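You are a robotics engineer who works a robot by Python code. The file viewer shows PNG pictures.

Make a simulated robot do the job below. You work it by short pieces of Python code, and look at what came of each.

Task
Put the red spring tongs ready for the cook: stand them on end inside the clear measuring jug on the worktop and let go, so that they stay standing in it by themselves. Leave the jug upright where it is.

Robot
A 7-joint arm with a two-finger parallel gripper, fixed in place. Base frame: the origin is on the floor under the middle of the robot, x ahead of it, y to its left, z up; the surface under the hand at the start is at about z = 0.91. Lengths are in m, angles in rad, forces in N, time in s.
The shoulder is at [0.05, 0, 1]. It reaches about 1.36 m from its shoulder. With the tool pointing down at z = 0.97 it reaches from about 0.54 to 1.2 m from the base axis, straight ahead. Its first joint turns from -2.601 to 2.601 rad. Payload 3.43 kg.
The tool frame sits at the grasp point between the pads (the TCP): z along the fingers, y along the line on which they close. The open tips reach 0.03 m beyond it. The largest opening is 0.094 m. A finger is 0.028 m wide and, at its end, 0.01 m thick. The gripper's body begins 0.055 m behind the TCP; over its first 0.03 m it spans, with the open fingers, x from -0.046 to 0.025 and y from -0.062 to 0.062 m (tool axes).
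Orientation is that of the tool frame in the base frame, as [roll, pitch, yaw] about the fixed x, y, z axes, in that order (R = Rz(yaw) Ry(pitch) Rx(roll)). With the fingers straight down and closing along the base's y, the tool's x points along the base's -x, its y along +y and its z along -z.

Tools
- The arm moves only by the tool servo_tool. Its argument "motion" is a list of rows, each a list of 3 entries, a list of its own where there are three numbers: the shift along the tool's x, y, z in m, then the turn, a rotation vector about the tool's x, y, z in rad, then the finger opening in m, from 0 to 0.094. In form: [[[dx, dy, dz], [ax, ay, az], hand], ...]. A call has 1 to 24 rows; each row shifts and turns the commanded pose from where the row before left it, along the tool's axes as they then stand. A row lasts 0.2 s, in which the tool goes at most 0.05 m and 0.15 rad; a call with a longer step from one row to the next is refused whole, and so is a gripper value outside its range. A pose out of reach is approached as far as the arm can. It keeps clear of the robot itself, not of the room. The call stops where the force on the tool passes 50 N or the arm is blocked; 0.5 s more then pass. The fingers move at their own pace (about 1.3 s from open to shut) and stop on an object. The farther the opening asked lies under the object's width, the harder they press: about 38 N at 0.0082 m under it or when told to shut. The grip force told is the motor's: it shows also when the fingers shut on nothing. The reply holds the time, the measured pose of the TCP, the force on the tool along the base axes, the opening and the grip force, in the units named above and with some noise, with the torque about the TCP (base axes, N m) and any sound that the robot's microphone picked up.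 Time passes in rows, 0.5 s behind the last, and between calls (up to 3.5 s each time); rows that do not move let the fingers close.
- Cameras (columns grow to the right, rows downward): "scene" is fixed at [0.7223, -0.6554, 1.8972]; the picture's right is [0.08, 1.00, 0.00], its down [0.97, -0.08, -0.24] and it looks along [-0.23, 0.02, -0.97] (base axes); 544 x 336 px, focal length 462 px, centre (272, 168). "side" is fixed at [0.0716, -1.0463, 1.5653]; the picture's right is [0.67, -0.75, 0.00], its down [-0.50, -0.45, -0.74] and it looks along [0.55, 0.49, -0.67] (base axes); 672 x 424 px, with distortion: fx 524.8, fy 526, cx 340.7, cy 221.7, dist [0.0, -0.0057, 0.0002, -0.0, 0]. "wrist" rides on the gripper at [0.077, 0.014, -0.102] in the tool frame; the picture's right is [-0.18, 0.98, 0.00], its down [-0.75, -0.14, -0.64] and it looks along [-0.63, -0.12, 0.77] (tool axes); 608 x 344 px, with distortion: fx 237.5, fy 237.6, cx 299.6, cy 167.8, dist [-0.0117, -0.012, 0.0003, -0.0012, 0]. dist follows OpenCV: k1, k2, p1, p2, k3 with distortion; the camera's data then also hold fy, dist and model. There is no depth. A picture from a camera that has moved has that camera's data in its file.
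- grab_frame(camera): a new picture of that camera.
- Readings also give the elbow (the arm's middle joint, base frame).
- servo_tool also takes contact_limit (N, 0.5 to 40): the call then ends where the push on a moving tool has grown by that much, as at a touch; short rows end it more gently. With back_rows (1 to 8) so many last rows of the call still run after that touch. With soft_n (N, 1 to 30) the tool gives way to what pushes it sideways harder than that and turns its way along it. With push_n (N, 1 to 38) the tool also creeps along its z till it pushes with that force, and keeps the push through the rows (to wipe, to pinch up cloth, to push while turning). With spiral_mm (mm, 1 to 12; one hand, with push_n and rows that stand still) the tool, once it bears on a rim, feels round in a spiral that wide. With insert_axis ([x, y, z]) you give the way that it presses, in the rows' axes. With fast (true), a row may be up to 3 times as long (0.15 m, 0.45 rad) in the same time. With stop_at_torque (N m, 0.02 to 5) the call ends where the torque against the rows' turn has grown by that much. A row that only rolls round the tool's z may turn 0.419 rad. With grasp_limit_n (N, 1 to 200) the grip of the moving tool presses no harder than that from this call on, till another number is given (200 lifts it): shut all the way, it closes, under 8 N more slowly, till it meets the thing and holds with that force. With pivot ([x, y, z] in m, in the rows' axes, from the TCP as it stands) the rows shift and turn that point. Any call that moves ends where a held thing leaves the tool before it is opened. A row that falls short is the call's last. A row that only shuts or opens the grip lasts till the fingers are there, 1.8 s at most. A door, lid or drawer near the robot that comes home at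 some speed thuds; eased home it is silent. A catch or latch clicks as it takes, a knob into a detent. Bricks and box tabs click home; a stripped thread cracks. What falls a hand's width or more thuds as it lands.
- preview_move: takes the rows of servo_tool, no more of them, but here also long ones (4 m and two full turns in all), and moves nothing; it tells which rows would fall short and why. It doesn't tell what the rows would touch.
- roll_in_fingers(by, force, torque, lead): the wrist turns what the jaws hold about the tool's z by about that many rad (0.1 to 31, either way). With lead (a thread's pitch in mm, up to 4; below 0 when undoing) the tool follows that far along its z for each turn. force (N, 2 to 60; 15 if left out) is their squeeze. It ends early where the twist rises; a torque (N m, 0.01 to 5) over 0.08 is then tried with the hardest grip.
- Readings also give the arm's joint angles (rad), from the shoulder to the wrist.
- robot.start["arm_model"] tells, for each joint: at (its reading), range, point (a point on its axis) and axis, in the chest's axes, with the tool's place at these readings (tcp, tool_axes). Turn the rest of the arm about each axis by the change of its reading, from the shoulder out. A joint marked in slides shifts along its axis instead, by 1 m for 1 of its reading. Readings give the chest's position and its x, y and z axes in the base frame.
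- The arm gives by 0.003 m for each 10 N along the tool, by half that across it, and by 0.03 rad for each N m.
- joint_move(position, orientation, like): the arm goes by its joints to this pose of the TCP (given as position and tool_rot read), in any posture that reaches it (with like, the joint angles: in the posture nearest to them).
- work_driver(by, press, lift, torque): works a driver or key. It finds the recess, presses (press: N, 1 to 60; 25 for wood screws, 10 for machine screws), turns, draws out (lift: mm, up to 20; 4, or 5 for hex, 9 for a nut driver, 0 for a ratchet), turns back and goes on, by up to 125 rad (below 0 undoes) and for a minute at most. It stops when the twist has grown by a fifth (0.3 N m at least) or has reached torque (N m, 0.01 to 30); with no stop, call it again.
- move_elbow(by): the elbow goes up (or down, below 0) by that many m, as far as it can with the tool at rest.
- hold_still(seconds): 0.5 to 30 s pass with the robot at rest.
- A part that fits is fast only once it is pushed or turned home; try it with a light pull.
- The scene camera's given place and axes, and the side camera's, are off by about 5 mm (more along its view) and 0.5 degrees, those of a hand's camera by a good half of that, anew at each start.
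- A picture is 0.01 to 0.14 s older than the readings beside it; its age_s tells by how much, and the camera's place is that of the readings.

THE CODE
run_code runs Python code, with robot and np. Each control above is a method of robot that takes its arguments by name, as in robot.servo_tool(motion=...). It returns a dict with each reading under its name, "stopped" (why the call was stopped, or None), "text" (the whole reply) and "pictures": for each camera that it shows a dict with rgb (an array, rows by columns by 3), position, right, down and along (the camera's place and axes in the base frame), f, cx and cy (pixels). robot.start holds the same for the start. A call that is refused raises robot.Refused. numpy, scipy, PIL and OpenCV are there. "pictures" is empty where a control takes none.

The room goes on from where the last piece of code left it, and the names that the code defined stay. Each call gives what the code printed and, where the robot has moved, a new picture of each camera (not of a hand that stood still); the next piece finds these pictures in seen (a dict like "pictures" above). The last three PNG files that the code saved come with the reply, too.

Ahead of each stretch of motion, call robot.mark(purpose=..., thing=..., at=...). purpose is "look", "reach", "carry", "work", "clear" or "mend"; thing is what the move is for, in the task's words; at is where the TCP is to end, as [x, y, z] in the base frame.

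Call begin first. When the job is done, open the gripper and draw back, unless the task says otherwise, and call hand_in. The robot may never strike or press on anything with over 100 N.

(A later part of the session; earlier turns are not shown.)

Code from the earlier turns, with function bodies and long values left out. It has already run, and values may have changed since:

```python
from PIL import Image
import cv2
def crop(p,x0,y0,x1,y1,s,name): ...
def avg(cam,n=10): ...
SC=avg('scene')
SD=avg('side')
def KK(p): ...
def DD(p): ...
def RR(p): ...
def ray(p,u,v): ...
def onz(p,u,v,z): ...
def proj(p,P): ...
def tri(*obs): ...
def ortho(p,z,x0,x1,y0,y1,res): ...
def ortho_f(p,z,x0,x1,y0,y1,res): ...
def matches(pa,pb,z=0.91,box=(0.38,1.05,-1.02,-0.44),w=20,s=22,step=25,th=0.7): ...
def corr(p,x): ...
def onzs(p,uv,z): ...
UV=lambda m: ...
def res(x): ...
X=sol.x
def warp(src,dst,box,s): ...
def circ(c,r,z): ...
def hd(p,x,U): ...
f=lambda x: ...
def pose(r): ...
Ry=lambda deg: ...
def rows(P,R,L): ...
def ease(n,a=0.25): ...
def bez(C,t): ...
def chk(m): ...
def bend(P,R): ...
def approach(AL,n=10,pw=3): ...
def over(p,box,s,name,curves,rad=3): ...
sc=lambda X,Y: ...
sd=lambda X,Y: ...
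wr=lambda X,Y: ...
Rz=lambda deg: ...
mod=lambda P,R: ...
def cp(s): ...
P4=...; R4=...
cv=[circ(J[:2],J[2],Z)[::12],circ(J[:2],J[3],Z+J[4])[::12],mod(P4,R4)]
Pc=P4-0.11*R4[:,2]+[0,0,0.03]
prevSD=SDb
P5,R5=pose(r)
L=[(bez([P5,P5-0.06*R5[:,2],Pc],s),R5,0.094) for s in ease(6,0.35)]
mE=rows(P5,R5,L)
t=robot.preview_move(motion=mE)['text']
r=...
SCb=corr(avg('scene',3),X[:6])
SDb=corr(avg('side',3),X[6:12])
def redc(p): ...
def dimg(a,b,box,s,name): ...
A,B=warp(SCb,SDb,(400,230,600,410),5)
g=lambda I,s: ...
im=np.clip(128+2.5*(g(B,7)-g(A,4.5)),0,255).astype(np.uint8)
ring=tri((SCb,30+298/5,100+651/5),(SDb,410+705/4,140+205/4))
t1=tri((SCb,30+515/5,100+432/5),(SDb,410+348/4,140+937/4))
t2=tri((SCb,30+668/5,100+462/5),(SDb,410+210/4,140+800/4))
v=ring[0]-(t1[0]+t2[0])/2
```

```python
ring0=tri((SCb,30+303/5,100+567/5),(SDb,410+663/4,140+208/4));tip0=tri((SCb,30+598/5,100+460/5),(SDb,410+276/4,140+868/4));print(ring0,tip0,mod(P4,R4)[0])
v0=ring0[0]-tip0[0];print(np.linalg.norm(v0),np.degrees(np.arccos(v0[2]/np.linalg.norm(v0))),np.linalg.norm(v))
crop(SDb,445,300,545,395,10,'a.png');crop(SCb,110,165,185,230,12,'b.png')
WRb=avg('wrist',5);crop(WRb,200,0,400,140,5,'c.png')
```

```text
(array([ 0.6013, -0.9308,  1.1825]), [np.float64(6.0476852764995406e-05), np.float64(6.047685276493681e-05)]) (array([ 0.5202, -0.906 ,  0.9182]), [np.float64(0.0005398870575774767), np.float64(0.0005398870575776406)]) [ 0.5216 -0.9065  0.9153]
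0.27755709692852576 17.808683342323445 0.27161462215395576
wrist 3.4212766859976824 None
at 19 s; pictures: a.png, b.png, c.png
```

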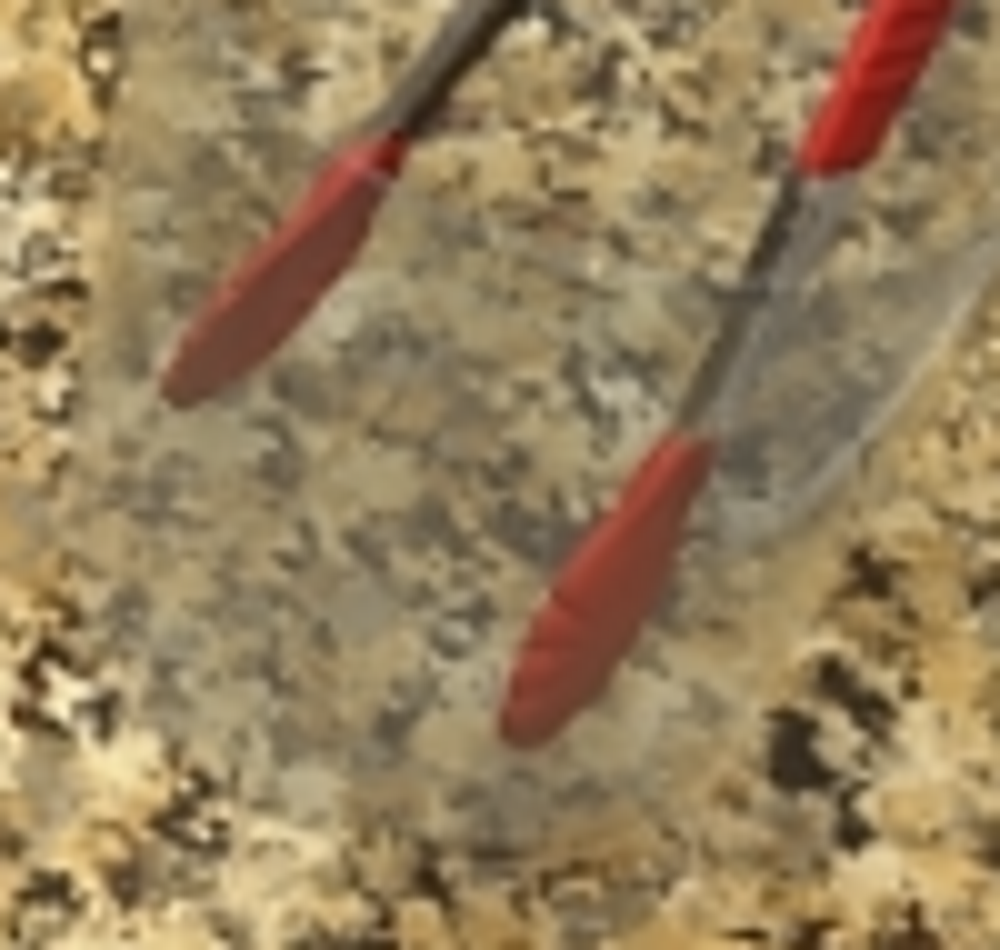

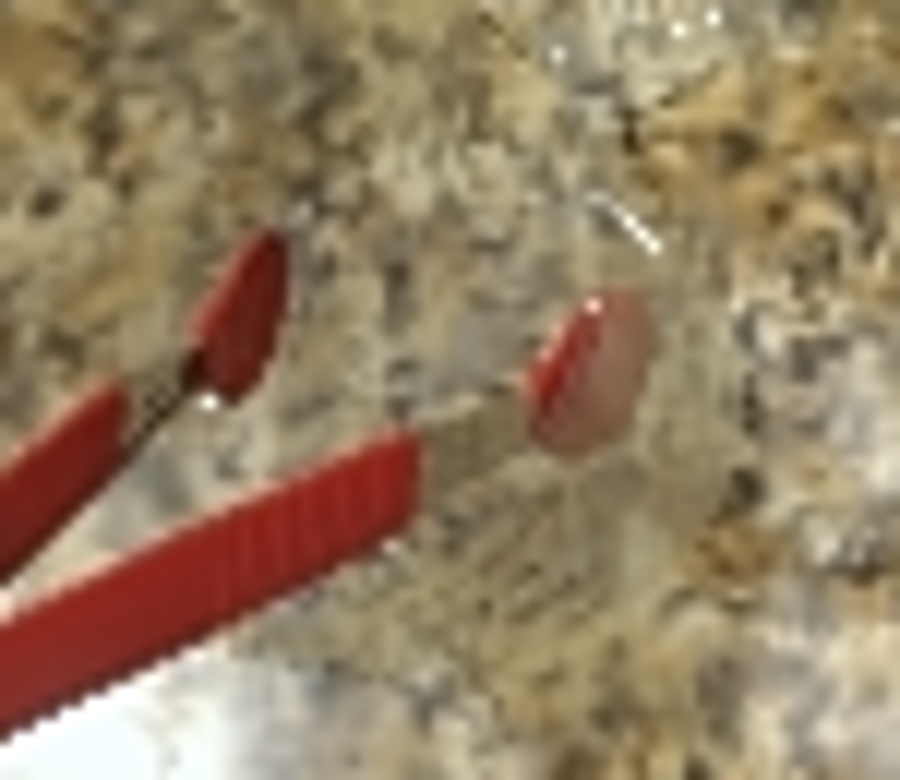

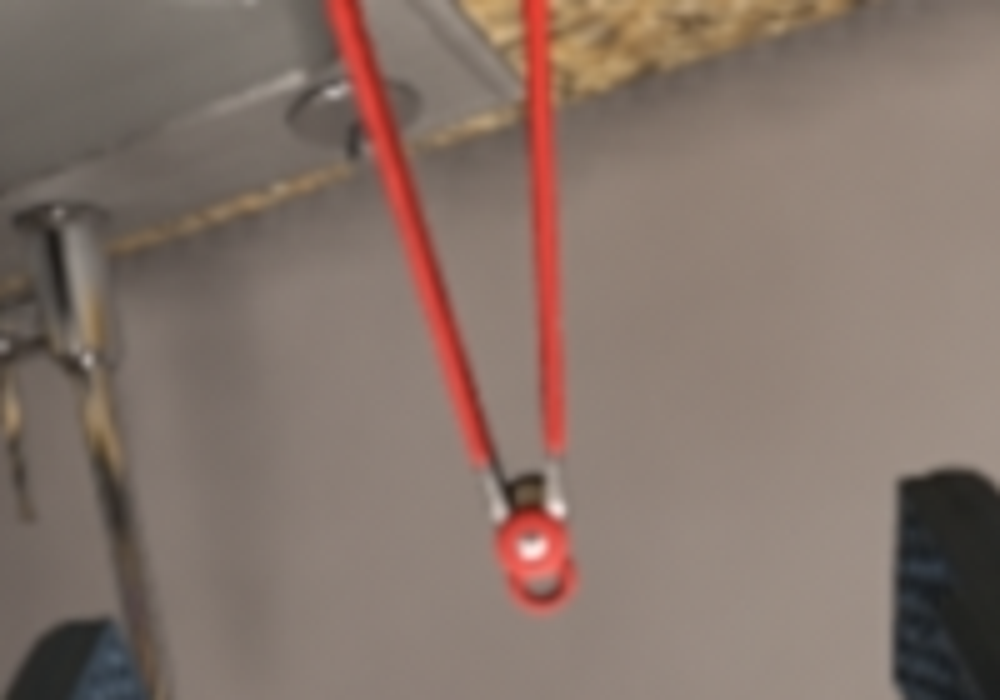

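Request:
hand_in()

```text
Handed in.
```

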